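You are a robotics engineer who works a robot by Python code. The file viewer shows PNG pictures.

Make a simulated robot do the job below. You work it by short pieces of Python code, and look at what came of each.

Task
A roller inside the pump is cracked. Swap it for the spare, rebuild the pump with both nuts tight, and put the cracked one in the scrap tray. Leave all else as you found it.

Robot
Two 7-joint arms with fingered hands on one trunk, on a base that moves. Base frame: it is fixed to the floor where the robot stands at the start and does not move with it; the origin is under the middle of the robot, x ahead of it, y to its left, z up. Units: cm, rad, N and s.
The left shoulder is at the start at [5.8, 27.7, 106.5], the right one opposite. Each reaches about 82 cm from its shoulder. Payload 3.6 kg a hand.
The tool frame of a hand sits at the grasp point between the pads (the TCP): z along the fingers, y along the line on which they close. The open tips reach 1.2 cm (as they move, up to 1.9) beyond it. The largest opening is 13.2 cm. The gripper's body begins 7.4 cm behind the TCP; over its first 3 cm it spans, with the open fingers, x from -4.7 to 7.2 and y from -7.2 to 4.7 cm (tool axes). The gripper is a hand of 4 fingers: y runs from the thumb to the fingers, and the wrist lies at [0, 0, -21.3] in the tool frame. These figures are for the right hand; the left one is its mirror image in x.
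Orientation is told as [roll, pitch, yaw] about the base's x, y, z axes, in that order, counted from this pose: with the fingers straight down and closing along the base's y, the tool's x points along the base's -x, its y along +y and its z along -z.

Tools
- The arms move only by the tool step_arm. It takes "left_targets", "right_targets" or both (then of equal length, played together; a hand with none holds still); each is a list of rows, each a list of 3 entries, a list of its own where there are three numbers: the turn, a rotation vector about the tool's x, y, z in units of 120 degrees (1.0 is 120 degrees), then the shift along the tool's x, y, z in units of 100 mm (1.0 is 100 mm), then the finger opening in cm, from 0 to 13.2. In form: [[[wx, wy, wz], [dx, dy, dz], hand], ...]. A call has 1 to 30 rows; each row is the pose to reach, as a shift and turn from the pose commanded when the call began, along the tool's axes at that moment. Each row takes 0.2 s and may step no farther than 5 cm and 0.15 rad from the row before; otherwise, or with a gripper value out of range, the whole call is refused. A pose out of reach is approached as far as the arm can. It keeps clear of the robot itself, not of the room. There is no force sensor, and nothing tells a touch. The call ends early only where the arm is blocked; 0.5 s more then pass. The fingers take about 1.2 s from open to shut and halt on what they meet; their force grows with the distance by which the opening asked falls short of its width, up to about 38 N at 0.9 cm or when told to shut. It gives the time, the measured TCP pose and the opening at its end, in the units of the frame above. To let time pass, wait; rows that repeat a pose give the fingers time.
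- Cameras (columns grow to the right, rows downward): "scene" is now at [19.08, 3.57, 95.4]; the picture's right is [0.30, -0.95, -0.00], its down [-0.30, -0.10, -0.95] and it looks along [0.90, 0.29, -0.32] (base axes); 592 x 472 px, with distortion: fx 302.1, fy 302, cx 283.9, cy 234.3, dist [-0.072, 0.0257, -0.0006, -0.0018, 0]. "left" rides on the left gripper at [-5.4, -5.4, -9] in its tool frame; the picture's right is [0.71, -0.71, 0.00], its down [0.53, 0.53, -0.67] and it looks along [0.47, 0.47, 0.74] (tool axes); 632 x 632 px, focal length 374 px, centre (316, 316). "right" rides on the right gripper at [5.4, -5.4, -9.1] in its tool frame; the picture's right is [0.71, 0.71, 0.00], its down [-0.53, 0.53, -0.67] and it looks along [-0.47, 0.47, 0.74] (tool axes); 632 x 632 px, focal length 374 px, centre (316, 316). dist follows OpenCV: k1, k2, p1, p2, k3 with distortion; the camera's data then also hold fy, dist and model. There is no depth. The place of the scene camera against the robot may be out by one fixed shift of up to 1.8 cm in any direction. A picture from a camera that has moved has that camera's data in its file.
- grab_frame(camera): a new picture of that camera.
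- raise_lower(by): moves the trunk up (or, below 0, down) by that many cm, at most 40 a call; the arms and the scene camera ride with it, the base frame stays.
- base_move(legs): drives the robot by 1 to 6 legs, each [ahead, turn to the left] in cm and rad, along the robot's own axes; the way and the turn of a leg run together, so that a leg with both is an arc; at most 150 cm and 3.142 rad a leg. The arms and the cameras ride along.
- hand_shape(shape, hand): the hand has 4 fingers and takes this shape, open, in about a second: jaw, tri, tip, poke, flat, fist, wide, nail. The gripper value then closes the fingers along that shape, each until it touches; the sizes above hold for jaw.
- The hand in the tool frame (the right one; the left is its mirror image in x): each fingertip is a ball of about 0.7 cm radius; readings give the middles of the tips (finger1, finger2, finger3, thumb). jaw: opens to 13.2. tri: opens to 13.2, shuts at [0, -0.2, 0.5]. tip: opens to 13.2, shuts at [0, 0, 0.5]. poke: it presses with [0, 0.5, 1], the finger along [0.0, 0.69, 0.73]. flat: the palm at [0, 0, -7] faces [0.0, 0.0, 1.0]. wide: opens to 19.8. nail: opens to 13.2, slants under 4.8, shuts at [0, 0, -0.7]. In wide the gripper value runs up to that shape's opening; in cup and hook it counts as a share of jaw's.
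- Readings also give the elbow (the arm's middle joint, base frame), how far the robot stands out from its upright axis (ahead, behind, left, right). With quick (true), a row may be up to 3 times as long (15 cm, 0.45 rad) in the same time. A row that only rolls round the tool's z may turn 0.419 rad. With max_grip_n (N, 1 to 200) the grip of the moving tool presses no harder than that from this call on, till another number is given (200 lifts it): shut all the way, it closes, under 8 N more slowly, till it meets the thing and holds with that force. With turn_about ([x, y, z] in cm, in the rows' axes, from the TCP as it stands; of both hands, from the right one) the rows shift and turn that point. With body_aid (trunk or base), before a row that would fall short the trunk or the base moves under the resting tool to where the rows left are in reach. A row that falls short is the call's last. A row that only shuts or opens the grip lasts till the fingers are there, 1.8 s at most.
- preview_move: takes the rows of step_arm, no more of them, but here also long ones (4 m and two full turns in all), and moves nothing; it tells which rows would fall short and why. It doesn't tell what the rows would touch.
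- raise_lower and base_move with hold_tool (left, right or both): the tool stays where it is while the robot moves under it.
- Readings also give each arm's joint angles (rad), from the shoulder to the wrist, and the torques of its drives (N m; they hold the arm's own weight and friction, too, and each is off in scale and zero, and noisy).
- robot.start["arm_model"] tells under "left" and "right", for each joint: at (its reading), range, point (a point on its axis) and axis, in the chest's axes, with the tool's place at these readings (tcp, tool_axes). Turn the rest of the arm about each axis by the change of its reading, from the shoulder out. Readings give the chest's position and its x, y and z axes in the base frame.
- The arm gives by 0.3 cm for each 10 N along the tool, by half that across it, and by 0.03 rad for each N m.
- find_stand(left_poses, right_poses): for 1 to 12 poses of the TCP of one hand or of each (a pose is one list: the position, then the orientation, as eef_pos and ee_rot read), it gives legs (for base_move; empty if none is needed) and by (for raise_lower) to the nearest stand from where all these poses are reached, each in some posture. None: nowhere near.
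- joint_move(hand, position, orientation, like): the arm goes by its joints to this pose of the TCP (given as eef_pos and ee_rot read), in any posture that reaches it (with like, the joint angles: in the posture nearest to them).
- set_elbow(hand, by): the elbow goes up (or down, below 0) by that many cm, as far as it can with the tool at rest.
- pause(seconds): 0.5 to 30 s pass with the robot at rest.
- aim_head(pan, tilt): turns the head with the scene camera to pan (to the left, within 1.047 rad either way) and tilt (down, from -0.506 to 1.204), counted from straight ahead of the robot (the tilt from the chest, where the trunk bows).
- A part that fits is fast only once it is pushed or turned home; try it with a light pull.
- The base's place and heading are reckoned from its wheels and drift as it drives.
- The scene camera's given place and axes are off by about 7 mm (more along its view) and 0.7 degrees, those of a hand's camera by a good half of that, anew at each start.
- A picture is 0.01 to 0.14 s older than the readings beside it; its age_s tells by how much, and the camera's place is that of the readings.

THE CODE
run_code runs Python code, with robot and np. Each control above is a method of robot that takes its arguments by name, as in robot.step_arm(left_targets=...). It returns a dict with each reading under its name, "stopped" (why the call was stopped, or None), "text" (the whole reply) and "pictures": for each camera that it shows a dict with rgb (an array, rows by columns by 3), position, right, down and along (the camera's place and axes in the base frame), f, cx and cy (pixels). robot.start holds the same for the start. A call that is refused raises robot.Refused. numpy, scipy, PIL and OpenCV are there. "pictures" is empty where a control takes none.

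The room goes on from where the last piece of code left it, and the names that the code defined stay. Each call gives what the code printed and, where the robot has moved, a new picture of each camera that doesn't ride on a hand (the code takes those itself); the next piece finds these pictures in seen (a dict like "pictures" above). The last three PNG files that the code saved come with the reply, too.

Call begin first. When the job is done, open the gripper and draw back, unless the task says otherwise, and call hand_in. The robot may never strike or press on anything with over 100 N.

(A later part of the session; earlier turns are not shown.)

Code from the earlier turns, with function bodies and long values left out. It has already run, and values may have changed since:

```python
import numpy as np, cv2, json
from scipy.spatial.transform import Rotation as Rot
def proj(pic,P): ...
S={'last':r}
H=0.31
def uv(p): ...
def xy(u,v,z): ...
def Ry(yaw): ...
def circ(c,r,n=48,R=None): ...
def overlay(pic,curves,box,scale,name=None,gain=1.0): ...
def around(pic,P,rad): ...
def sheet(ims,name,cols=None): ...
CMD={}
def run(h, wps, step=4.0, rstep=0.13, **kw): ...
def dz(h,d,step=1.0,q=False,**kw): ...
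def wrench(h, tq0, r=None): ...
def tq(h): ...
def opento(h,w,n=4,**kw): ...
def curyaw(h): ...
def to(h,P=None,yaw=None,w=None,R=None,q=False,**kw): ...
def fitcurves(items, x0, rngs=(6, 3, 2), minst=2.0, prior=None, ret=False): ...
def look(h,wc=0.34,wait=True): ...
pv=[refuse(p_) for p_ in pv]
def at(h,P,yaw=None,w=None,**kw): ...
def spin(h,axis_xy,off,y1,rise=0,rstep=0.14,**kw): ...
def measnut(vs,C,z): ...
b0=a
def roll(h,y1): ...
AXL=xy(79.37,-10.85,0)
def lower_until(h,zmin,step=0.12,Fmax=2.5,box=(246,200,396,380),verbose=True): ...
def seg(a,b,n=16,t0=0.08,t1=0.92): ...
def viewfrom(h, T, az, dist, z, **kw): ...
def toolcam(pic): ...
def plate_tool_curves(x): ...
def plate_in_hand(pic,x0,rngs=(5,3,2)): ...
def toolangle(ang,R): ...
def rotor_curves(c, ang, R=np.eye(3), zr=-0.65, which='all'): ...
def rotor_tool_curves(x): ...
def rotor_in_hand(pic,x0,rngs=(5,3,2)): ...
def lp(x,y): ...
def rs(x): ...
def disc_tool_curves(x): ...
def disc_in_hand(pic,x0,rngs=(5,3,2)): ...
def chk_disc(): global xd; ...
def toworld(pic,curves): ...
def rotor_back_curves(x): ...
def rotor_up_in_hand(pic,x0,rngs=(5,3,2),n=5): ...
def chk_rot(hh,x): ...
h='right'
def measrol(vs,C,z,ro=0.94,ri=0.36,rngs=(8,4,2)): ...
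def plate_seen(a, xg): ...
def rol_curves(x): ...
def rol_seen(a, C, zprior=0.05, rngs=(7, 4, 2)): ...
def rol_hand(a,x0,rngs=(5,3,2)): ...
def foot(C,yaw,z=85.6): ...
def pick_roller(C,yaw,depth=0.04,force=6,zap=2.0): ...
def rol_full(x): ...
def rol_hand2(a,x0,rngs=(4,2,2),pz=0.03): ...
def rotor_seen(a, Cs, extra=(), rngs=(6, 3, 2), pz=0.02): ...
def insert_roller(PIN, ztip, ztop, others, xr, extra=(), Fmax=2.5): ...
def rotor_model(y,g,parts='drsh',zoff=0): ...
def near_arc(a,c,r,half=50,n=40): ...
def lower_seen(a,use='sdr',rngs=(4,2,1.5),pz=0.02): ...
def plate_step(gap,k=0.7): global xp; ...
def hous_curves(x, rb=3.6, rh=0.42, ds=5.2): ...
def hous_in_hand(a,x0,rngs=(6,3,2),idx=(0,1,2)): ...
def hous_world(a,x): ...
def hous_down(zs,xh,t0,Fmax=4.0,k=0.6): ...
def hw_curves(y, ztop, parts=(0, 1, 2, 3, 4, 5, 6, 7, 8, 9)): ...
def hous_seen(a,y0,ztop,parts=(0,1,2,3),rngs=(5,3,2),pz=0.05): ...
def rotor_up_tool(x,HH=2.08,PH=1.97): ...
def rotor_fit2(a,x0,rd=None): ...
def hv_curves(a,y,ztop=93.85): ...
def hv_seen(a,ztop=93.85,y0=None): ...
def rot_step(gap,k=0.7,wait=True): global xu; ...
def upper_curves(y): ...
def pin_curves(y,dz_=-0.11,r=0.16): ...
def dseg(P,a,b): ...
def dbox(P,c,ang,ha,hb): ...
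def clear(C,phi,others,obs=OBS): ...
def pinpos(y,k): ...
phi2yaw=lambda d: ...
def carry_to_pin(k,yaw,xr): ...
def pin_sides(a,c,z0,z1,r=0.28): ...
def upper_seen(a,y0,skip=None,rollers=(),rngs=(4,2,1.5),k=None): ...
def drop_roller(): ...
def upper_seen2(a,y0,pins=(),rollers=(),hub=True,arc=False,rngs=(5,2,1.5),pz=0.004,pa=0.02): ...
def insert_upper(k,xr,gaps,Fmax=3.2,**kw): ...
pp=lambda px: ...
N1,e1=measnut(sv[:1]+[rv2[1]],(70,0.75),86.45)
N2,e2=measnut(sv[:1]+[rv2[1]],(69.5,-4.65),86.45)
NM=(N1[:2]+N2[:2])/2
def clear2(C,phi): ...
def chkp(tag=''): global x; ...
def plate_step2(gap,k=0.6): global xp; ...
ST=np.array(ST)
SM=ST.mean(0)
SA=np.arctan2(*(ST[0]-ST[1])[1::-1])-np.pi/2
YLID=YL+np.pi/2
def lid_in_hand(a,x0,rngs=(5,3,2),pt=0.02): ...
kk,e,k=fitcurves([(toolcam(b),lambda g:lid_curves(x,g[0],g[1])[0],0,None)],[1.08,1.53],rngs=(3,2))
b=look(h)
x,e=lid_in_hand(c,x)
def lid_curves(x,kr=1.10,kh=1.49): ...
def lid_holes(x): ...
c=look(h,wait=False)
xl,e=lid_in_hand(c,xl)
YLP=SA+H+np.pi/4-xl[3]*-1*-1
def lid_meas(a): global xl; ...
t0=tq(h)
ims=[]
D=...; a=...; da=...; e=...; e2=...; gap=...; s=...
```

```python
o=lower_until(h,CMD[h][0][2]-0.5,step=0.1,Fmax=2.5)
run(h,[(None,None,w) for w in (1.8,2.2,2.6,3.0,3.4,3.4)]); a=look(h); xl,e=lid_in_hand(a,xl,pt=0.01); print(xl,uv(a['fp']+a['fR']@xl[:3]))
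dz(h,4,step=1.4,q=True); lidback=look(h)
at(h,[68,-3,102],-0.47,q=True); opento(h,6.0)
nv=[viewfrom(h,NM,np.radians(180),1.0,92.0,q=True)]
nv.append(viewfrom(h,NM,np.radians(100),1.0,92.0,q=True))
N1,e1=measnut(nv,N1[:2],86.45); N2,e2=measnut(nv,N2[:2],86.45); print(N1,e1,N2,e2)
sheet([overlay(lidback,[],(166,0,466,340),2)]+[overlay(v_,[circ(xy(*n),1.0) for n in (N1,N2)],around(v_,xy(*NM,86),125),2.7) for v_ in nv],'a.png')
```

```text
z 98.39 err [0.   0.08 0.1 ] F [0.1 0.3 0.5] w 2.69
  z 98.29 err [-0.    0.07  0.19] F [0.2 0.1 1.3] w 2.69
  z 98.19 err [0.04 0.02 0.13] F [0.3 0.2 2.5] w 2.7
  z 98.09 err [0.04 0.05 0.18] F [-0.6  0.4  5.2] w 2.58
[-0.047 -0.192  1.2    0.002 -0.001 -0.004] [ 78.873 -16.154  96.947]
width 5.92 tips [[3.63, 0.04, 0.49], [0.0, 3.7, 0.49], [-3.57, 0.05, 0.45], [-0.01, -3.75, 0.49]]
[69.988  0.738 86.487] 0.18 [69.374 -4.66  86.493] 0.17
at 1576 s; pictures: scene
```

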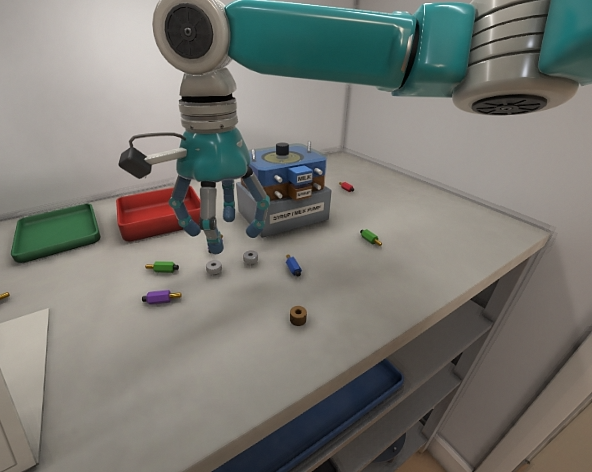

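```python
print(S['last']['chest position'])
def nut_curves(x):
    R=Rot.from_rotvec([x[3],x[4],0]).as_matrix() if len(x)>3 else np.eye(3)
    return [circ(x[:3],1.0,64,R),circ(x[:3],0.36,32,R)]
def nut_seen(a,C,pz=0.01,rngs=(6,3,2)):
    x0=a['fR'].T@(xy(*C)-a['fp']); t=toolcam(a)
    x,e,k=fitcurves([(t,lambda x,i=i:nut_curves(x)[i],0,None) for i in range(2)],x0,rngs=rngs,prior=[10,10,pz]); return x,e
def nut_hand(a,x0,pz=0.01,rngs=(4,2,1.5)):
    t=toolcam(a); x,e,k=fitcurves([(t,lambda x,i=i:nut_curves(x)[i],0,None) for i in range(2)],x0[:3],rngs=rngs,prior=[10,10,pz]); return x,e
def pick_nut(C,yaw,depth=0.08):
    at(h,[C[0],C[1],C[2]+5],yaw,step=3,q=True); opento(h,3.4)
    at(h,[C[0],C[1],C[2]+2.0],yaw,step=2,q=True)
    a=look(h); x,e=nut_seen(a,C); print('seen',x,round(e,2))
    run(h,[(CMD[h][0]+CMD[h][1]@np.array([x[0]*0.8,(x[1]+0.05)*0.8,x[2]-0.7]),None,None)],step=0.8)
    a=look(h); x,e=nut_seen(a,C); print('seen',x,round(e,2)); t0=tq(h)
    run(h,[(CMD[h][0]+CMD[h][1]@np.array([x[0]*0.7,(x[1]+0.05)*0.7,x[2]-depth]),None,None)],step=0.4)
    a=look(h); x,e=nut_seen(a,C); print('seen',x,round(e,2),np.round(wrench(h,t0),1))
    run(h,[(None,None,w) for w in (3.0,2.6,2.2,1.8,1.2,0,0,0)],max_grip_n=7)
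    b=look(h,wait=False); x,e=nut_hand(b,x); print('held',x,round(e,2),S['last']['right_width'],S['last']['right_fingertips'])
    dz(h,0.8,step=0.4,q=True); dz(h,1.7,step=0.9,q=True)
    c=look(h,wait=False); x,e=nut_hand(c,x); print('up',x,round(e,2),S['last']['right_width'])
    sheet([overlay(toolcam(v_),nut_curves(x) if v_ is c else [],(216,196,416,396),3) for v_ in (a,b,c)],'a.png')
    return x
xn=pick_nut([N1[0],N1[1],86.48],-0.47)
```

```text
[14.85, 22.15, 122.86]
width 3.5 tips [[2.43, 0.04, 0.48], [-0.05, 2.38, 0.58], [-2.34, -0.04, 0.53], [0.05, -2.43, 0.53]]
seen [ 0.122 -0.14   1.953] 0.39
seen [-0.128 -0.141  0.771] 0.38
seen [ 0.023 -0.037  0.068] 0.23 [-0.2 -0.  -0.8]
held [ 0.055 -0.13   0.067] 0.3 2.42 [[1.54, -0.01, 0.36], [0.03, 1.27, 0.33], [-1.39, 0.06, 0.38], [0.04, -1.63, 0.28]]
up [ 0.058 -0.136  0.067] 0.21 2.38
at 1589 s; pictures: scene, a.png
```

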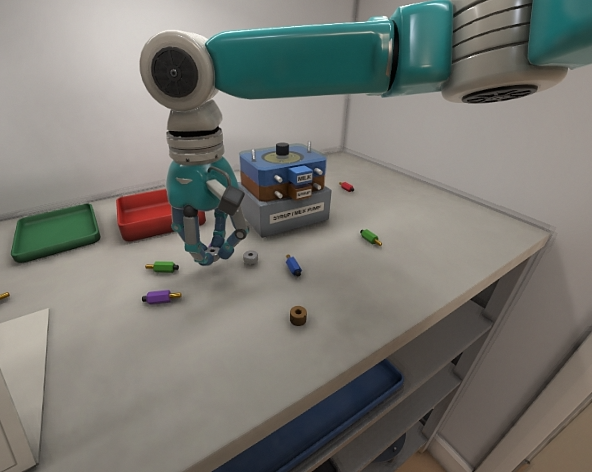

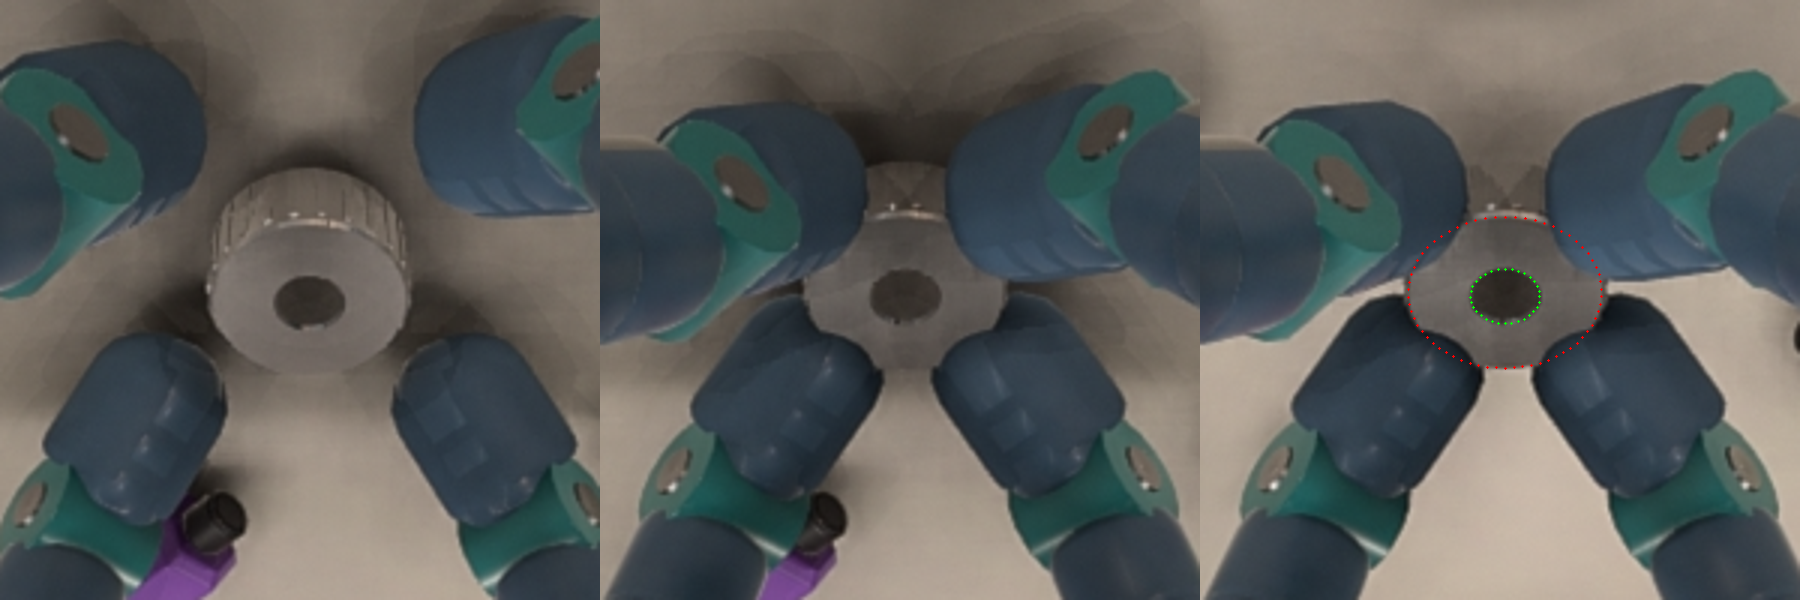

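```python
def stud_setup(i,yaw):
    dz(h,102.5-CMD[h][0][2],step=3,q=True)
    at(h,[ST[i][0],ST[i][1],102.5],yaw,step=3,q=True)
    off=uv(Ry(yaw)@np.r_[xn[:2],0]); at(h,[ST[i][0]-off[0],ST[i][1]-off[1],102.1],yaw,q=True)
    a=look(h)
    s,e,k=fitcurves([(a,lambda s:circ(xy(*ST[i])+xy(s[0],s[1],0),0.21,20),0,None)],[0,0],rngs=(5,2,1.5),minst=3); print('stud shift',s,e,k)
    kn,e,k=fitcurves([(a,lambda q:circ(xy(q[0],q[1],98.44),q[2],64),0,None)],[78.87+s[0],-16.16+s[1],1.1],rngs=(7,3,2),prior=[1,1,0.1]); print('knob',kn,e)
    KS=np.array([kn[0]-s[0],kn[1]-s[1],kn[2]])
    overlay(a,[circ(xy(*ST[i])+xy(*s,0),0.21,12),circ(xy(kn[0],kn[1],98.44),kn[2],48)],(196,20,436,360),3,'a.png',gain=1.2)
    return KS
KS=stud_setup(0,YLID)
```

```text
stud shift [0.082 0.011] 0.21951276413292337 20
knob [ 78.918 -16.106   1.096] 0.08469675698222143
at 1594 s; pictures: scene, a.png
```

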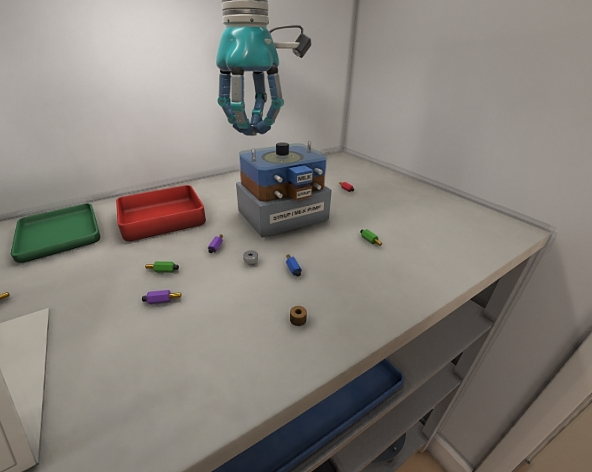

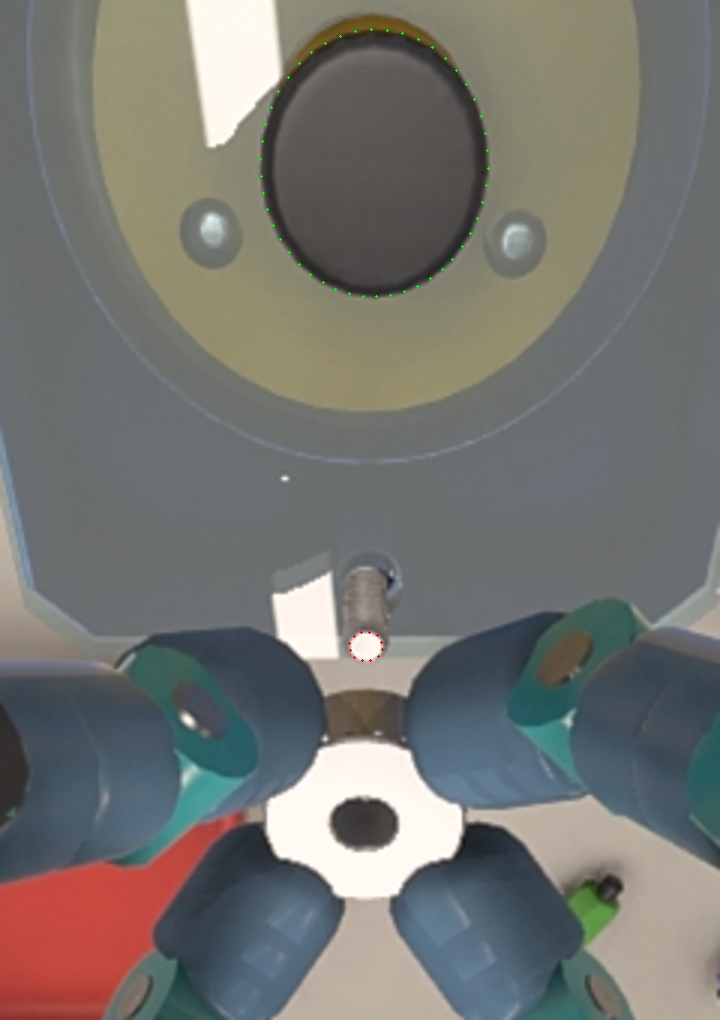

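```python
def nut_on(i,KS,gaps,Fmax=3.0):
    global xn
    t0=tq(h); ims=[]
    for gap in gaps:
        a=look(h,wait=gap is None or gap>-0.3); xn,e=nut_hand(a,xn); F=wrench(h,t0)
        s,e2,k=fitcurves([(a,lambda s:circ(xy(KS[0]+s[0],KS[1]+s[1],98.44),KS[2],64),0,None)],[0,0],rngs=(7,3,2))
        tip=a['fR'].T@(xy(*ST[i])+xy(*s,0)-a['fp']); d=tip-(xn+[0,0,1.45])
        print('gap',round(d[2],2),'off',np.round(d[:2],2),'nut',np.round(xn,2),'top z',round((a['fp']+a['fR']@xn)[2],2),'F',np.round(F,1),'w',S['last']['right_width'],round(e,2),round(e2,2))
        ims.append(overlay(a,[],(256,200,376,350),2.6,gain=1.1))
        if F[2]>Fmax: print('contact'); break
        if gap is None: break
        kk=0.65 if gap>-0.3 else 0.25
        run(h,[(CMD[h][0]+CMD[h][1]@np.array([d[0]*kk,d[1]*kk,d[2]-gap]),None,None)],step=0.6)
    sheet(ims[-6:],'a.png'); return t0
KS[:2]=(KS[:2]+np.array([78.873,-16.154]))/2
t0=nut_on(0,KS,(0.9,0.35,0.15,0.0,-0.2,-0.45,-0.75,-1.0,-1.15,-1.3,-1.42,None))
```

```text
gap 2.12 off [0.04 0.03] nut [ 0.07 -0.15  0.06] top z 102.04 F [-0.   0.   0.4] w 2.39 0.29 0.11
gap 0.86 off [0.   0.03] nut [ 0.06 -0.16  0.06] top z 100.78 F [-0.2  0.3 -0.7] w 2.45 0.28 0.11
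gap 0.33 off [ 0.08 -0.  ] nut [ 0.07 -0.16  0.06] top z 100.25 F [0.3 0.1 0.2] w 2.45 0.28 0.14
gap 0.16 off [0.   0.01] nut [ 0.06 -0.16  0.06] top z 100.08 F [-0.   0.1  0.2] w 2.45 0.3 0.12
gap 0.02 off [-0.02  0.  ] nut [ 0.06 -0.16  0.05] top z 99.94 F [ 0.  -0.   0.1] w 2.47 0.29 0.11
gap -0.18 off [ 0.03 -0.02] nut [ 0.06 -0.16  0.05] top z 99.74 F [ 0.1 -0.8  1. ] w 2.46 0.29 0.1
gap -0.43 off [-0.03 -0.01] nut [ 0.08 -0.17  0.05] top z 99.49 F [ 0.2 -0.7 -0.1] w 2.4 0.25 0.12
gap -0.74 off [ 0.01 -0.01] nut [ 0.09 -0.18  0.05] top z 99.17 F [ 0.1 -1.2  0.1] w 2.4 0.22 0.12
gap -0.97 off [-0.03  0.02] nut [ 0.07 -0.18  0.04] top z 98.95 F [ 1.3 -0.3 -1. ] w 2.4 0.23 0.28
gap -1.2 off [-0.03  0.06] nut [ 0.08 -0.21  0.04] top z 98.72 F [ 1.  -1.6 -1.1] w 2.4 0.22 0.14
gap -1.26 off [-0.    0.05] nut [ 0.09 -0.19  0.04] top z 98.66 F [-0.6 -1.7  2.7] w 2.45 0.3 0.15
gap -1.36 off [0.03 0.01] nut [ 0.05 -0.18  0.04] top z 98.56 F [ 1.4 -2.8  3.9] w 2.45 0.36 0.35
contact
at 1605 s; pictures: scene, a.png
```

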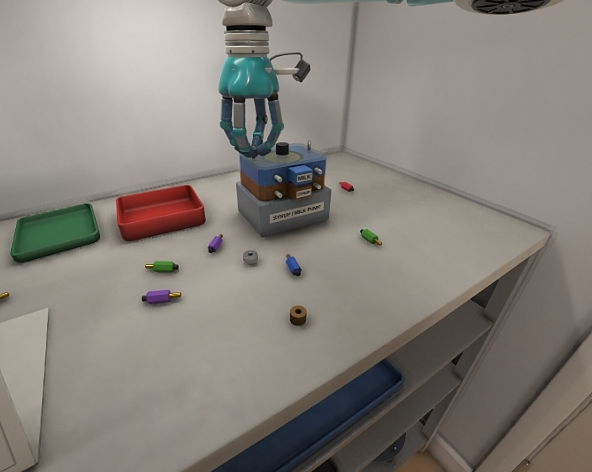

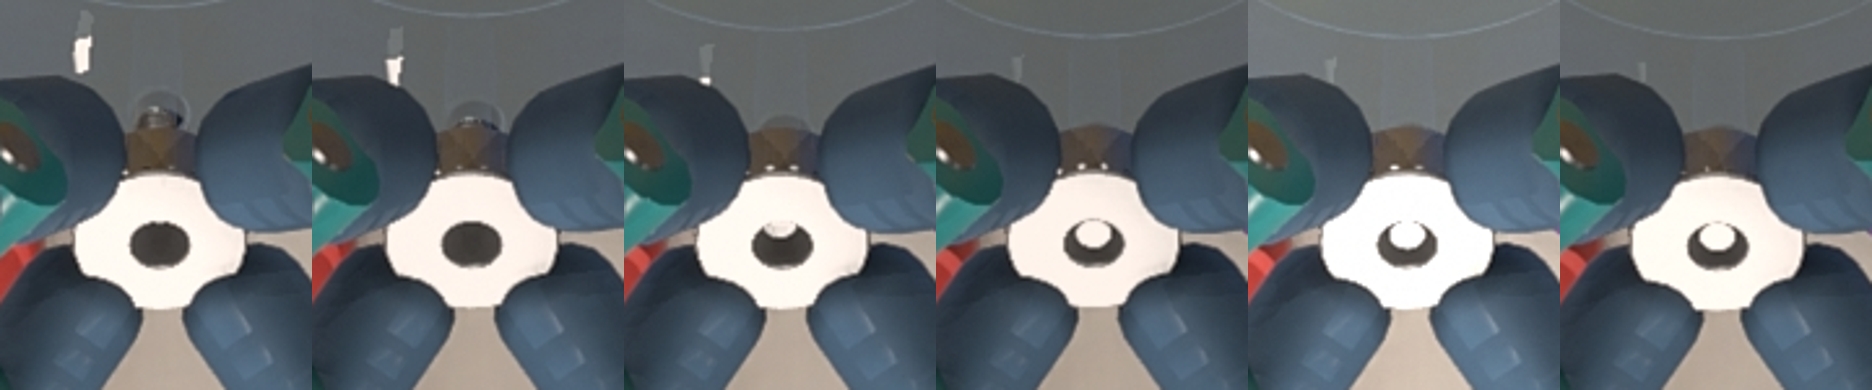

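```python
def turn_down(ax,off,y1,t_ref,seg_=1.1,Tmax=0.35,force=None):
    y0=curyaw(h); n=int(np.ceil(abs(y1-y0)/seg_)); out=None
    for j in range(1,n+1):
        y=y0+(y1-y0)*j/n
        r=spin(h,ax,off,y,rise=0.1*(y1-y0)/n/(2*np.pi)); a=look(h,wait=False); xx,e=nut_hand(a,xn,pz=0.01)
        yerr=Rot.from_matrix(a['fR']@CMD[h][1].T).as_rotvec()[2]/0.66
        F=wrench(h,tq_free(curyaw(h))) if False else None
        print('  yaw',round(y,2),'tq',S['last']['right_joint torques'][4:],'lag',round(yerr,3),'err',np.round(uv(a['fp']-CMD[h][0]),2),'nut',np.round(xx,2),'w',S['last']['right_width']); out=a
        if r.get('bad') or abs(tq(h)[6]-t_ref)>Tmax: return True,a
    return False,out
off=np.r_[xn[:2],0]; ax=CMD[h][0]+CMD[h][1]@off+xy(0.02,-0.04,0); print(uv(ax),uv(AXL))
run(h,[(None,None,0)]*2,max_grip_n=12); print(S['last']['right_fingertips'])
tight,a=turn_down(ax,off,-3.5,0.0)
overlay(a,[],(216,170,416,370),3,'a.png')
```

```text
[ 79.343 -10.944  98.452] [ 79.37 -10.85   0.  ]
[[1.44, -0.02, 0.25], [-0.05, 1.24, 0.22], [-1.31, 0.06, 0.26], [-0.01, -1.58, 0.44]]
  yaw 0.11 tq [0.28, 0.12, 0.11] lag 0.001 err [-0.04 -0.07  0.07] nut [ 0.01 -0.18  0.04] w 2.37
  yaw -0.79 tq [0.39, 0.44, 0.03] lag 0.002 err [-0.   -0.03  0.14] nut [ 0.01 -0.15  0.04] w 2.38
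  yaw -1.69 tq [0.31, 0.05, -0.01] lag -0.002 err [-0.12 -0.02  0.22] nut [-0.01 -0.11  0.03] w 2.43
  yaw -2.6 tq [-0.08, 0.09, 0.06] lag -0.001 err [-0.03 -0.05  0.14] nut [-0.   -0.1   0.04] w 2.44
  yaw -3.5 tq [-0.01, -0.23, 0.09] lag 0.001 err [-0.   -0.02  0.13] nut [ 0.01 -0.14  0.04] w 2.36
at 1616 s; pictures: scene, a.png
```

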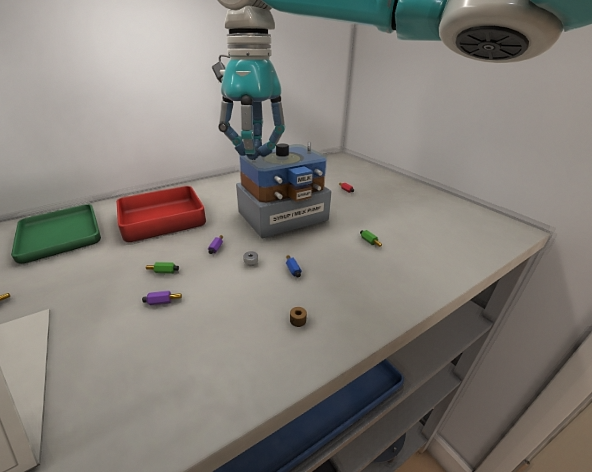

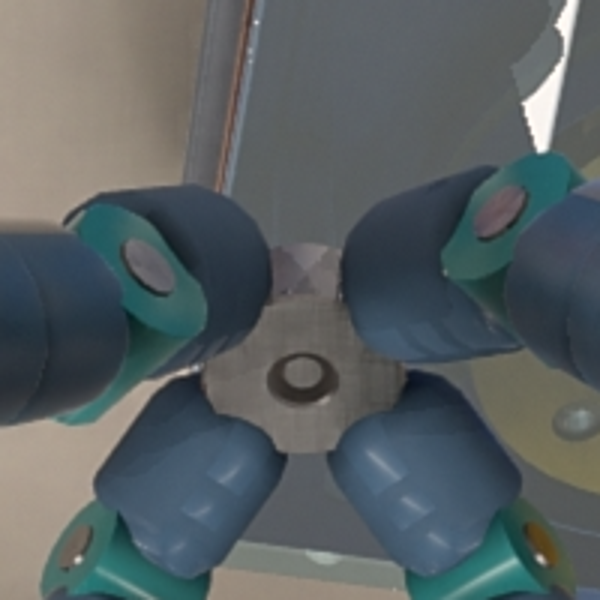

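```python
t1=tq(h); a=look(h,wc=0,wait=False)
for k in range(2):
    dz(h,0.17,q=True); b=look(h,wc=0,wait=False); print(np.round(wrench(h,t1),1),round(b['fp'][2]-a['fp'][2],2),nut_hand(b,xn)[0])
dz(h,-0.28,q=True)
sheet([overlay(v_,[],(256,230,376,350),5) for v_ in (a,b)],'a.png')
```

```text
[ 2.2 -1.  -3.3] 0.04 [ 0.045 -0.169  0.036]
[ 1.1  0.4 -5.4] 0.07 [ 0.047 -0.185  0.036]
at 1618 s; pictures: scene, a.png
```

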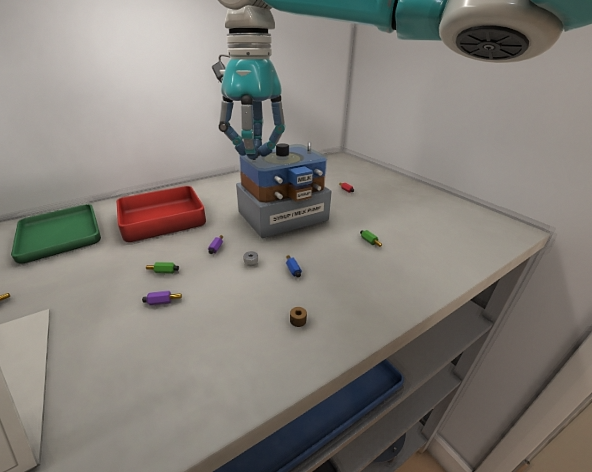

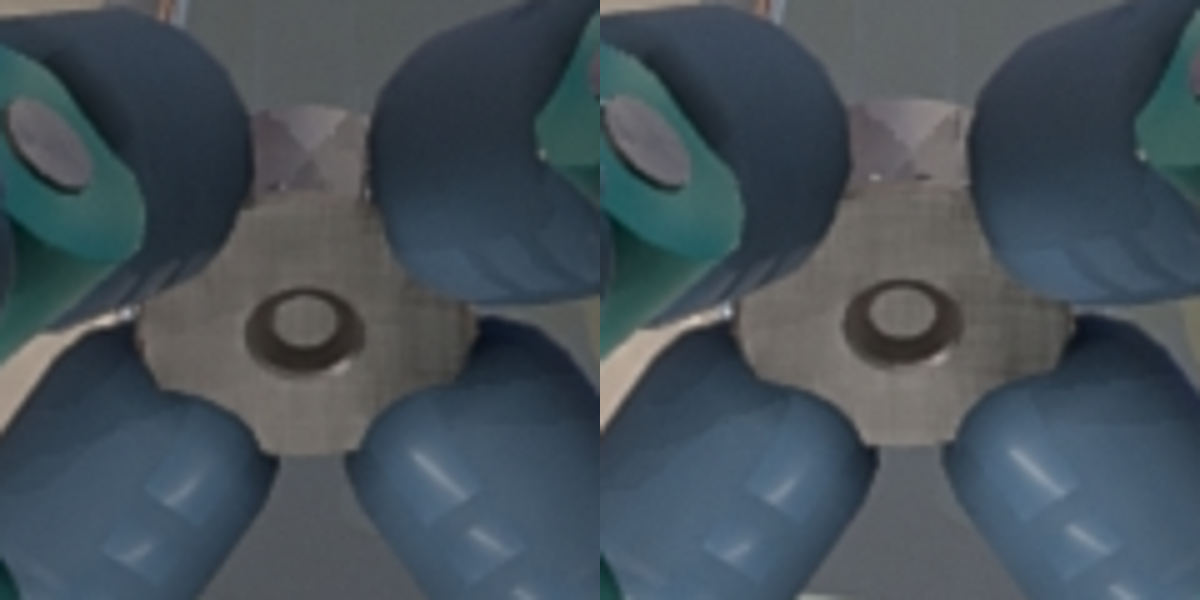

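```python
def stroke(i,ztop,force=18,y0=2.0,y1=-3.5,Tmax=0.3,seg_=1.1):
    global xn
    run(h,[(None,None,w) for w in (2.2,2.6,3.0,3.3,3.3)]); dz(h,1.9,q=True)
    at(h,[ST[i][0],ST[i][1],ztop+2.0],None,q=True); roll(h,y0)
    C=[ST[i][0],ST[i][1],ztop]
    a=look(h); x,e=nut_seen(a,C)
    run(h,[(CMD[h][0]+CMD[h][1]@np.array([(x[0]-0.02)*0.7,(x[1]+0.12)*0.7,x[2]-0.06]),None,None)],step=0.7)
    a=look(h); x,e=nut_seen(a,C)
    if np.hypot(x[0]-0.02,x[1]+0.12)>0.09:
        run(h,[(CMD[h][0]+CMD[h][1]@np.array([(x[0]-0.02)*0.7,(x[1]+0.12)*0.7,0]),None,None)]); a=look(h); x,e=nut_seen(a,C)
    t0=tq(h); a0=a
    run(h,[(None,None,0)]*3,max_grip_n=force)
    b=look(h,wait=False); xn,e=nut_hand(b,x); off=np.r_[xn[:2],0]; F=wrench(h,t0)
    ax=CMD[h][0]+CMD[h][1]@off+xy(F[0]*0.012,F[1]*0.012,0)
    print('stroke: nut',np.round(x,2),'held',np.round(xn,2),'axis',np.round(uv(ax),2),'F',np.round(F,1),'tq7',t0[6])
    tight,a=turn_down(ax,off,y1,0.04,seg_=seg_,Tmax=Tmax); return tight,a0,a,ax,off
tight,a0,a,ax,off=stroke(0,98.56)
ims=[a0,a]
if not tight:
    tight,a0,a,ax,off=stroke(0,98.47); ims+=[a0,a]
sheet([overlay(v_,[],(256,230,376,350),4) for v_ in ims],'a.png')
```

```text
stroke: nut [ 0.08 -0.16  0.12] held [ 0.02 -0.11  0.12] axis [ 79.35 -10.95  98.6 ] F [-0.3 -0.9 -1.5] tq7 0.03
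  yaw 0.9 tq [0.12, -0.1, 0.0] lag -0.002 err [-0.02 -0.02  0.08] nut [ 0.01 -0.12  0.12] w 1.65
  yaw -0.2 tq [-0.26, 0.52, -0.02] lag -0.001 err [-0.03 -0.04  0.08] nut [ 0.01 -0.09  0.12] w 1.71
  yaw -1.3 tq [0.28, 0.37, -0.06] lag -0.001 err [-0.06 -0.02  0.07] nut [-0.01 -0.08  0.12] w 1.69
  yaw -2.4 tq [-0.21, -0.32, 0.05] lag -0.002 err [-0.06 -0.07  0.12] nut [ 0.   -0.1   0.12] w 1.73
  yaw -3.5 tq [-0.11, -0.24, 0.09] lag -0.002 err [-0.03  0.01  0.04] nut [-0.02 -0.09  0.12] w 1.73
stroke: nut [ 0.03 -0.07  0.26] held [-0.03 -0.03  0.26] axis [ 79.37 -10.96  98.78] F [ 1.   0.5 -3. ] tq7 0.01
  yaw 0.9 tq [0.21, 0.35, -0.06] lag 0.0 err [-0.02 -0.05  0.06] nut [-0.   -0.03  0.26] w 1.67
  yaw -0.2 tq [-0.08, 0.64, 0.05] lag -0.003 err [-0.03 -0.06  0.06] nut [ 0.02 -0.06  0.26] w 1.64
  yaw -1.3 tq [-0.34, 0.74, 0.03] lag -0.003 err [-0.07 -0.04  0.05] nut [-0.01 -0.06  0.26] w 1.64
  yaw -2.4 tq [0.13, 0.48, 0.06] lag -0.001 err [-0.05 -0.01  0.04] nut [-0.02 -0.05  0.26] w 1.66
  yaw -3.5 tq [-0.29, -0.16, -0.01] lag -0.002 err [-0.05 -0.03  0.01] nut [-0.01 -0.09  0.26] w 1.66
at 1660 s; pictures: scene, a.png
```

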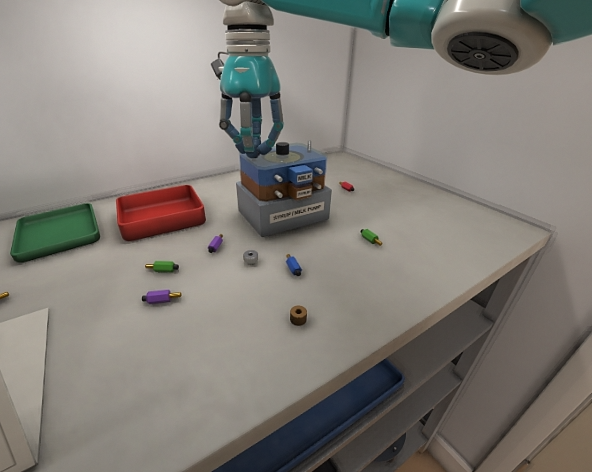

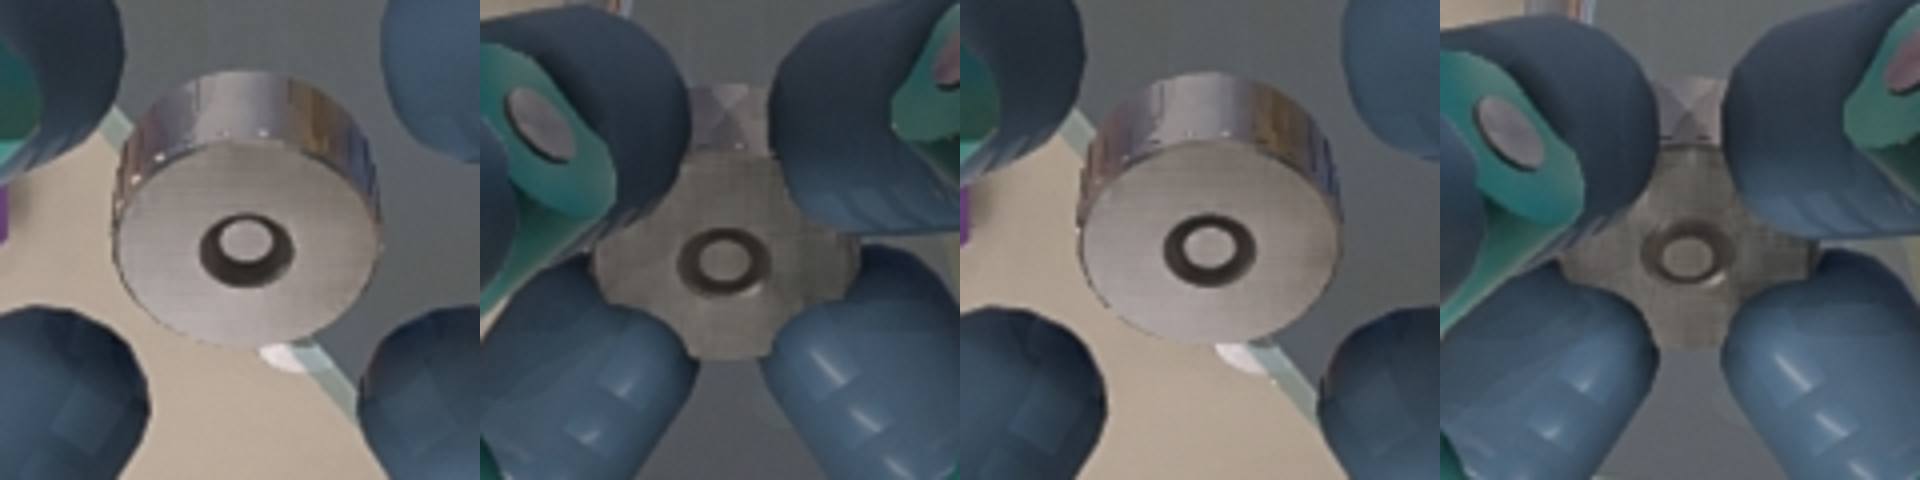

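```python
tight,a0,a,ax,off=stroke(0,98.39,force=25,seg_=0.5,Tmax=0.22)
print(tight)
sheet([overlay(v_,[],(256,230,376,350),4) for v_ in (a0,a)],'a.png')
```

```text
stroke: nut [-0.02 -0.04  0.31] held [-0.04 -0.02  0.31] axis [ 79.28 -10.94  98.61] F [ 0.3 -0.3 -3.1] tq7 -0.02
  yaw 1.5 tq [-0.14, -0.25, -0.03] lag -0.001 err [-0.01  0.01 -0.  ] nut [-0.03 -0.02  0.31] w 1.49
  yaw 1.0 tq [0.05, 0.05, -0.05] lag -0.004 err [ 0.02 -0.04  0.05] nut [-0.02 -0.02  0.3 ] w 1.46
  yaw 0.5 tq [0.54, -0.16, 0.08] lag -0.005 err [ 0.09 -0.07  0.04] nut [-0.06  0.01  0.3 ] w 1.48
  yaw 0.0 tq [0.67, -0.26, 0.04] lag 0.001 err [ 0.05 -0.04  0.02] nut [-0.03 -0.02  0.31] w 1.48
  yaw -0.5 tq [0.58, -0.25, 0.08] lag 0.002 err [ 0.1  -0.05  0.03] nut [-0.05  0.01  0.31] w 1.49
  yaw -1.0 tq [0.85, -0.1, 0.11] lag 0.001 err [ 0.   -0.03  0.04] nut [-0.07  0.    0.3 ] w 1.5
  yaw -1.5 tq [0.26, 0.36, -0.05] lag -0.003 err [ 0.04 -0.07  0.03] nut [-0.04 -0.02  0.3 ] w 1.45
  yaw -2.0 tq [0.21, 0.36, -0.01] lag -0.0 err [ 0.07 -0.07  0.03] nut [-0.06 -0.01  0.3 ] w 1.44
  yaw -2.5 tq [-0.11, -0.09, 0.01] lag -0.004 err [ 0.03 -0.11  0.08] nut [-0.03 -0.05  0.31] w 1.48
  yaw -3.0 tq [0.06, 0.51, 0.04] lag 0.001 err [ 0.03 -0.09  0.04] nut [-0.04 -0.04  0.31] w 1.48
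  yaw -3.5 tq [-0.14, -0.04, 0.09] lag -0.001 err [-0.02 -0.07  0.08] nut [-0.02 -0.07  0.31] w 1.48
False
at 1685 s; pictures: scene, a.png
```

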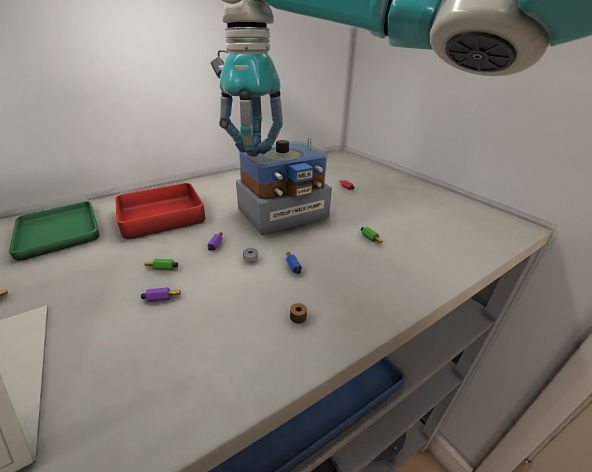

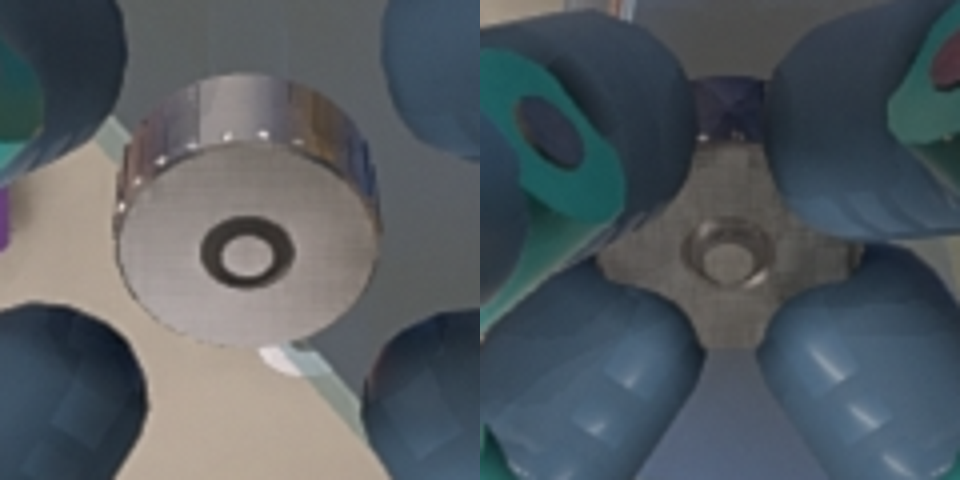

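```python
run(h,[(None,None,w) for w in (2.2,2.6,3.0,3.3,3.3)]); now1=look(h); dz(h,1.9,q=True)
cands=[]
for k,v in list(globals().items()):
    vs=[(k,v)] if isinstance(v,dict) and 'rgb' in v else [(f'{k}[{i}]',w) for i,w in enumerate(v) if isinstance(w,dict) and 'rgb' in w] if isinstance(v,(list,tuple)) else []
    for n,w in vs:
        try:
            P=xy(*ST[0]); dist=np.linalg.norm(np.array(w['position'])-P); q=proj(w,P)[0]
            if dist<22 and 20<q[0]<612 and 20<q[1]<612 and (P-np.array(w['position']))@np.array(w['along'])>0: cands.append((n,w,dist))
        except Exception as e: pass
print([(n,round(float(d),1)) for n,w,d in cands])
```

```text
[('o[0]', 15.4), ('o[1]', 15.4), ('o[2]', 15.3), ('o[3]', 15.3), ('a', 11.8), ('b', 11.7), ('bl[0]', 17.7), ('bl[1]', 12.8), ('bl[2]', 15.6), ('q', 14.4), ('v_', 14.4), ('f', 14.2), ('ims[0]', 11.8), ('ims[1]', 11.7), ('ims[2]', 12.0), ('ims[3]', 11.9), ('vs[0]', 17.7), ('vs[1]', 12.8), ('vs[2]', 16.0), ('vs[3]', 10.3), ('vs[4]', 18.5), ('pv[0]', 20.3), ('pv[1]', 18.2), ('pv[2]', 18.0), ('pv[3]', 15.5), ('pv[4]', 15.3), ('b0', 13.2), ('lidref', 15.8), ('lid0', 12.9), ('pv2[0]', 17.1), ('pv2[1]', 17.5), ('pv2[2]', 12.3), ('pv2[3]', 14.6), ('blue0', 13.8), ('blueref[0]', 14.4), ('blueref[1]', 14.6), ('blueref[2]', 14.9), ('blueref[3]', 15.2), ('blueref[4]', 15.7), ('blueref[5]', 16.0), ('blueref[6]', 16.3), ('blueref[7]', 16.6), ('blueref[8]', 17.1), ('blueref[9]', 17.4), ('svr[0]', 19.9), ('svr[1]', 19.1), ('svr[2]', 15.4), ('svr[3]', 12.5), ('svr[4]', 13.6), ('pl0', 11.7), ('plref[0]', 12.3), ('plref[1]', 12.7), ('plref[2]', 13.4), ('plref[3]', 14.5), ('plref[4]', 17.4), ('uviews[1]', 15.8), ('uviews[2]', 17.5), ('fr', 17.6), ('ro0', 7.3), ('rotref[0]', 8.3), ('rotref[1]', 8.7), ('rotref[2]', 9.2), ('rotref[3]',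 9.8), ('rotref[4]', 10.3), ('rotref[5]', 12.5), ('lv[0]', 14.0), ('lv[1]', 18.2), ('lv[2]', 14.0), ('a0', 11.9), ('v1', 16.4), ('brown0', 12.9), ('lp0', 10.1), ('lr[0]', 13.5), ('lr[1]', 17.9), ('lr[2]', 13.6), ('cr0', 12.3), ('pa', 12.2), ('v2', 14.0), ('v3', 16.2), ('refs[0]', 16.0), ('refs[1]', 10.3), ('refs[2]', 13.5), ('refs[3]', 11.8), ('ur[0]', 14.4), ('ur[1]', 18.5), ('ur[2]', 14.4), ('urr[0]', 14.3), ('urr[1]', 18.5), ('urr[2]', 14.4), ('lidback', 17.9), ('now1', 11.8)]
at 1689 s; pictures: scene
```

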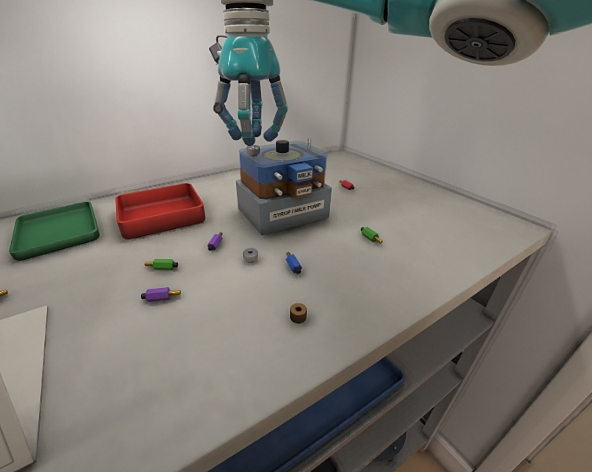

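```python
def proud(a,i,z0=98.3):
    # nut's face from its rim; then the stud tip's height on the same axis
    x,e,k=fitcurves([(a,lambda x:circ(xy(x[0],x[1],z0),1.0,64),0,None)],ST[i][:2],rngs=(6,3,2),minst=1.5)
    best=None
    for p0 in (0.0,0.1,0.2):
        p,e2,k=fitcurves([(a,lambda p:circ(xy(x[0],x[1],z0+p[0]),0.21,24),0,None)],[p0],rngs=(2,1.5),minst=1.0)
        if best is None or e2<best[1]: best=(p[0],e2,k)
    return x,best,overlay(a,[circ(xy(x[0],x[1],z0),1.0,32),circ(xy(x[0],x[1],z0+best[0]),0.21,8)],around(a,xy(x[0],x[1],z0-0.3),42),3.8)
now2=look(h); ims=[]
for n,v_,i in [('pv1',pv[1],0),('pv2',pv[2],0),('pv3',pv[3],0),('pv4',pv[4],0),('now1',now1,0),('now2',now2,0),('pv0',pv[0],1),('pv1',pv[1],1),('pv2',pv[2],1),('pv3',pv[3],1),('pv4',pv[4],1),('b0',b0,0)]:
    try:
        x,bst,im=proud(v_,i); print(n,i,x,np.round(bst,2)); ims.append(im)
    except Exception as e: print(n,e)
sheet(ims,'a.png',6)
```

```text
pv1 0 [ 79.368 -11.027] [ 0.08  0.2  24.  ]
pv2 0 [ 79.343 -10.937] [ 0.14  0.19 19.  ]
pv3 0 [ 79.351 -10.898] [ 0.11  0.51 24.  ]
pv4 0 [ 79.319 -10.937] [ 0.12  0.15 24.  ]
now1 0 [ 79.282 -10.958] [ 0.06  0.28 18.  ]
now2 0 [ 79.312 -11.014] [ 0.08  0.45 24.  ]
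pv0 1 [ 78.632 -21.304] [ 0.09  0.34 24.  ]
pv1 1 [ 78.577 -21.392] [ 0.04  0.4  24.  ]
pv2 1 [ 78.539 -21.287] [ 0.1   0.09 24.  ]
pv3 1 [ 78.516 -21.318] [ 0.07  0.32 24.  ]
pv4 1 [ 78.524 -21.261] [ 0.21  0.31 23.  ]
b0 0 [ 79.272 -10.894] [-0.01  0.12 24.  ]
at 1690 s; pictures: scene, a.png
```

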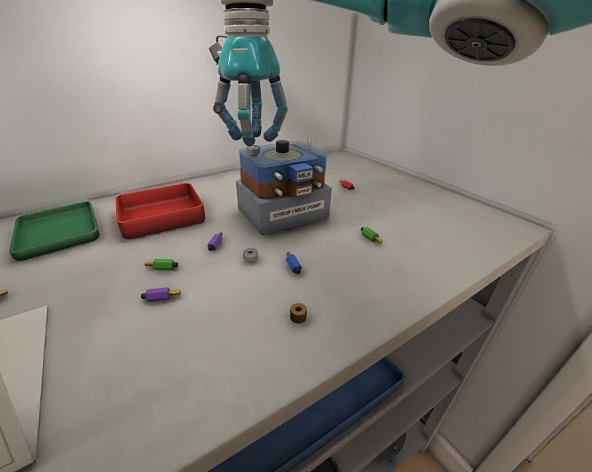

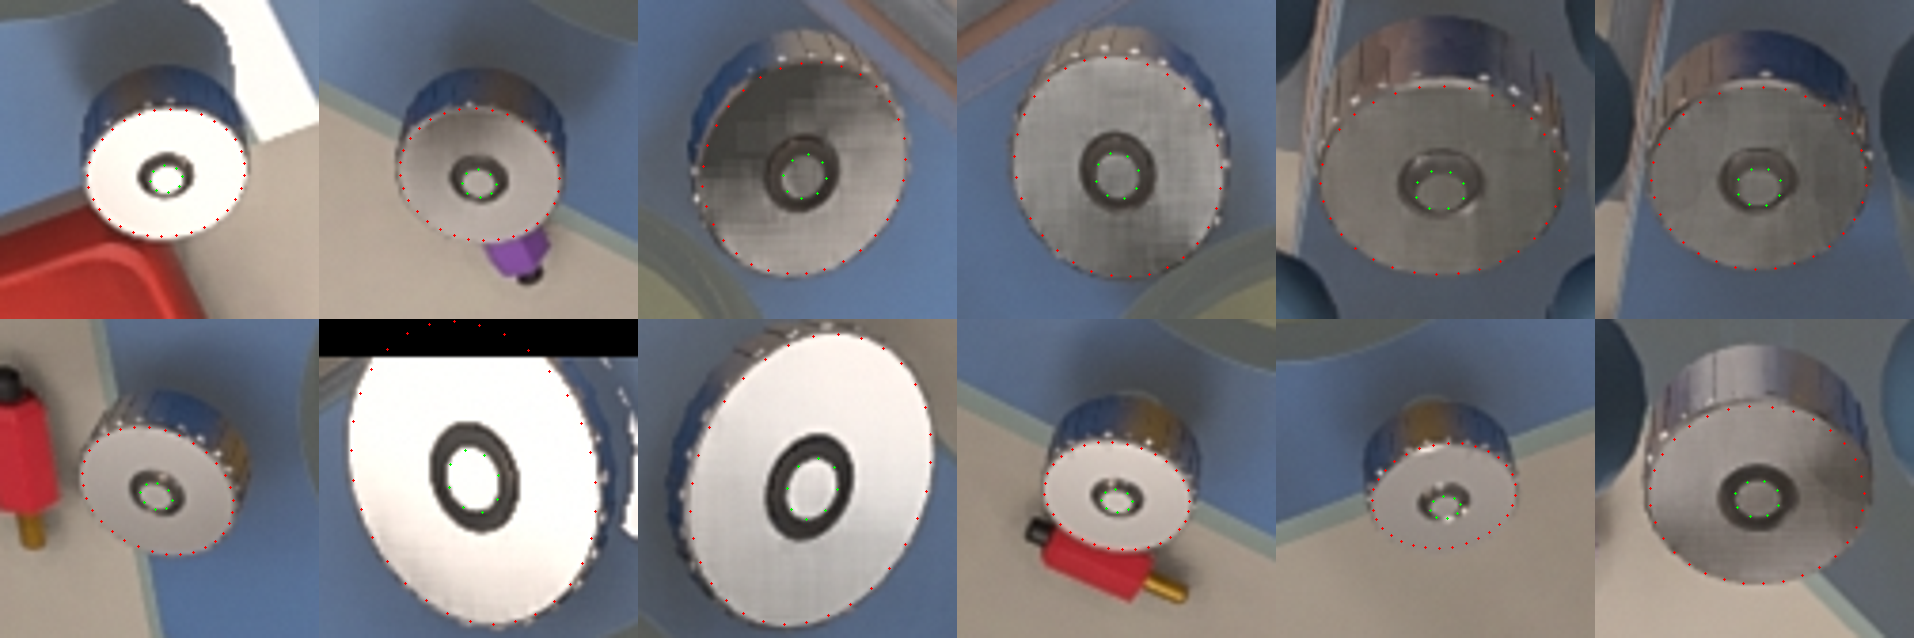

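```python
def turn_down(ax,off,y1,t_ref,seg_=1.1,Tmax=0.35,force=None):
    global TP
    y0=curyaw(h); n=int(np.ceil(abs(y1-y0)/seg_)); out=None; TP=[look(h,wait=False)]
    for j in range(1,n+1):
        y=y0+(y1-y0)*j/n
        r=spin(h,ax,off,y,rise=0.1*(y1-y0)/n/(2*np.pi)*RISE); a=look(h,wait=False); xx,e=nut_hand(a,xn,pz=0.01); TP.append(a)
        yerr=Rot.from_matrix(a['fR']@CMD[h][1].T).as_rotvec()[2]/0.66
        print('  yaw',round(y,2),'tq',S['last']['right_joint torques'][4:],'lag',round(yerr,3),'err',np.round(uv(a['fp']-CMD[h][0]),2),'nut',np.round(xx,2),'w',S['last']['right_width']); out=a
        if r.get('bad') or abs(tq(h)[6]-t_ref)>Tmax: return True,a
    return False,out
RISE=0.5
tight,a0,a,ax,off=stroke(0,98.33,force=25,seg_=0.25,Tmax=0.25,y1=0.0)
print(tight)
sheet([overlay(v_,[],(271,235,361,330),4.2,gain=1.2) for v_ in [a0]+TP][:10],'a.png',5)
```

```text
stroke: nut [ 0.03 -0.15  0.12] held [-0.02 -0.1   0.12] axis [ 79.49 -10.99  98.61] F [ 1.6  0.6 -6.1] tq7 -0.01
  yaw 1.78 tq [-0.21, 0.32, 0.19] lag 0.002 err [-0.09 -0.07 -0.01] nut [-0.   -0.1   0.12] w 1.58
  yaw 1.56 tq [-0.43, 0.55, 0.23] lag 0.003 err [-0.08 -0.05  0.02] nut [ 0.   -0.08  0.12] w 1.58
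  yaw 1.33 tq [-0.35, 1.32, 0.28] lag 0.002 err [-0.11 -0.1   0.  ] nut [ 0.   -0.07  0.12] w 1.56
  yaw 1.11 tq [-0.39, 1.1, 0.24] lag 0.006 err [-0.14 -0.12 -0.01] nut [ 0.01 -0.08  0.12] w 1.56
  yaw 0.89 tq [-0.46, 0.93, 0.31] lag 0.003 err [-0.16 -0.12 -0.01] nut [ 0.   -0.07  0.12] w 1.56
True
at 1704 s; pictures: scene, a.png
```

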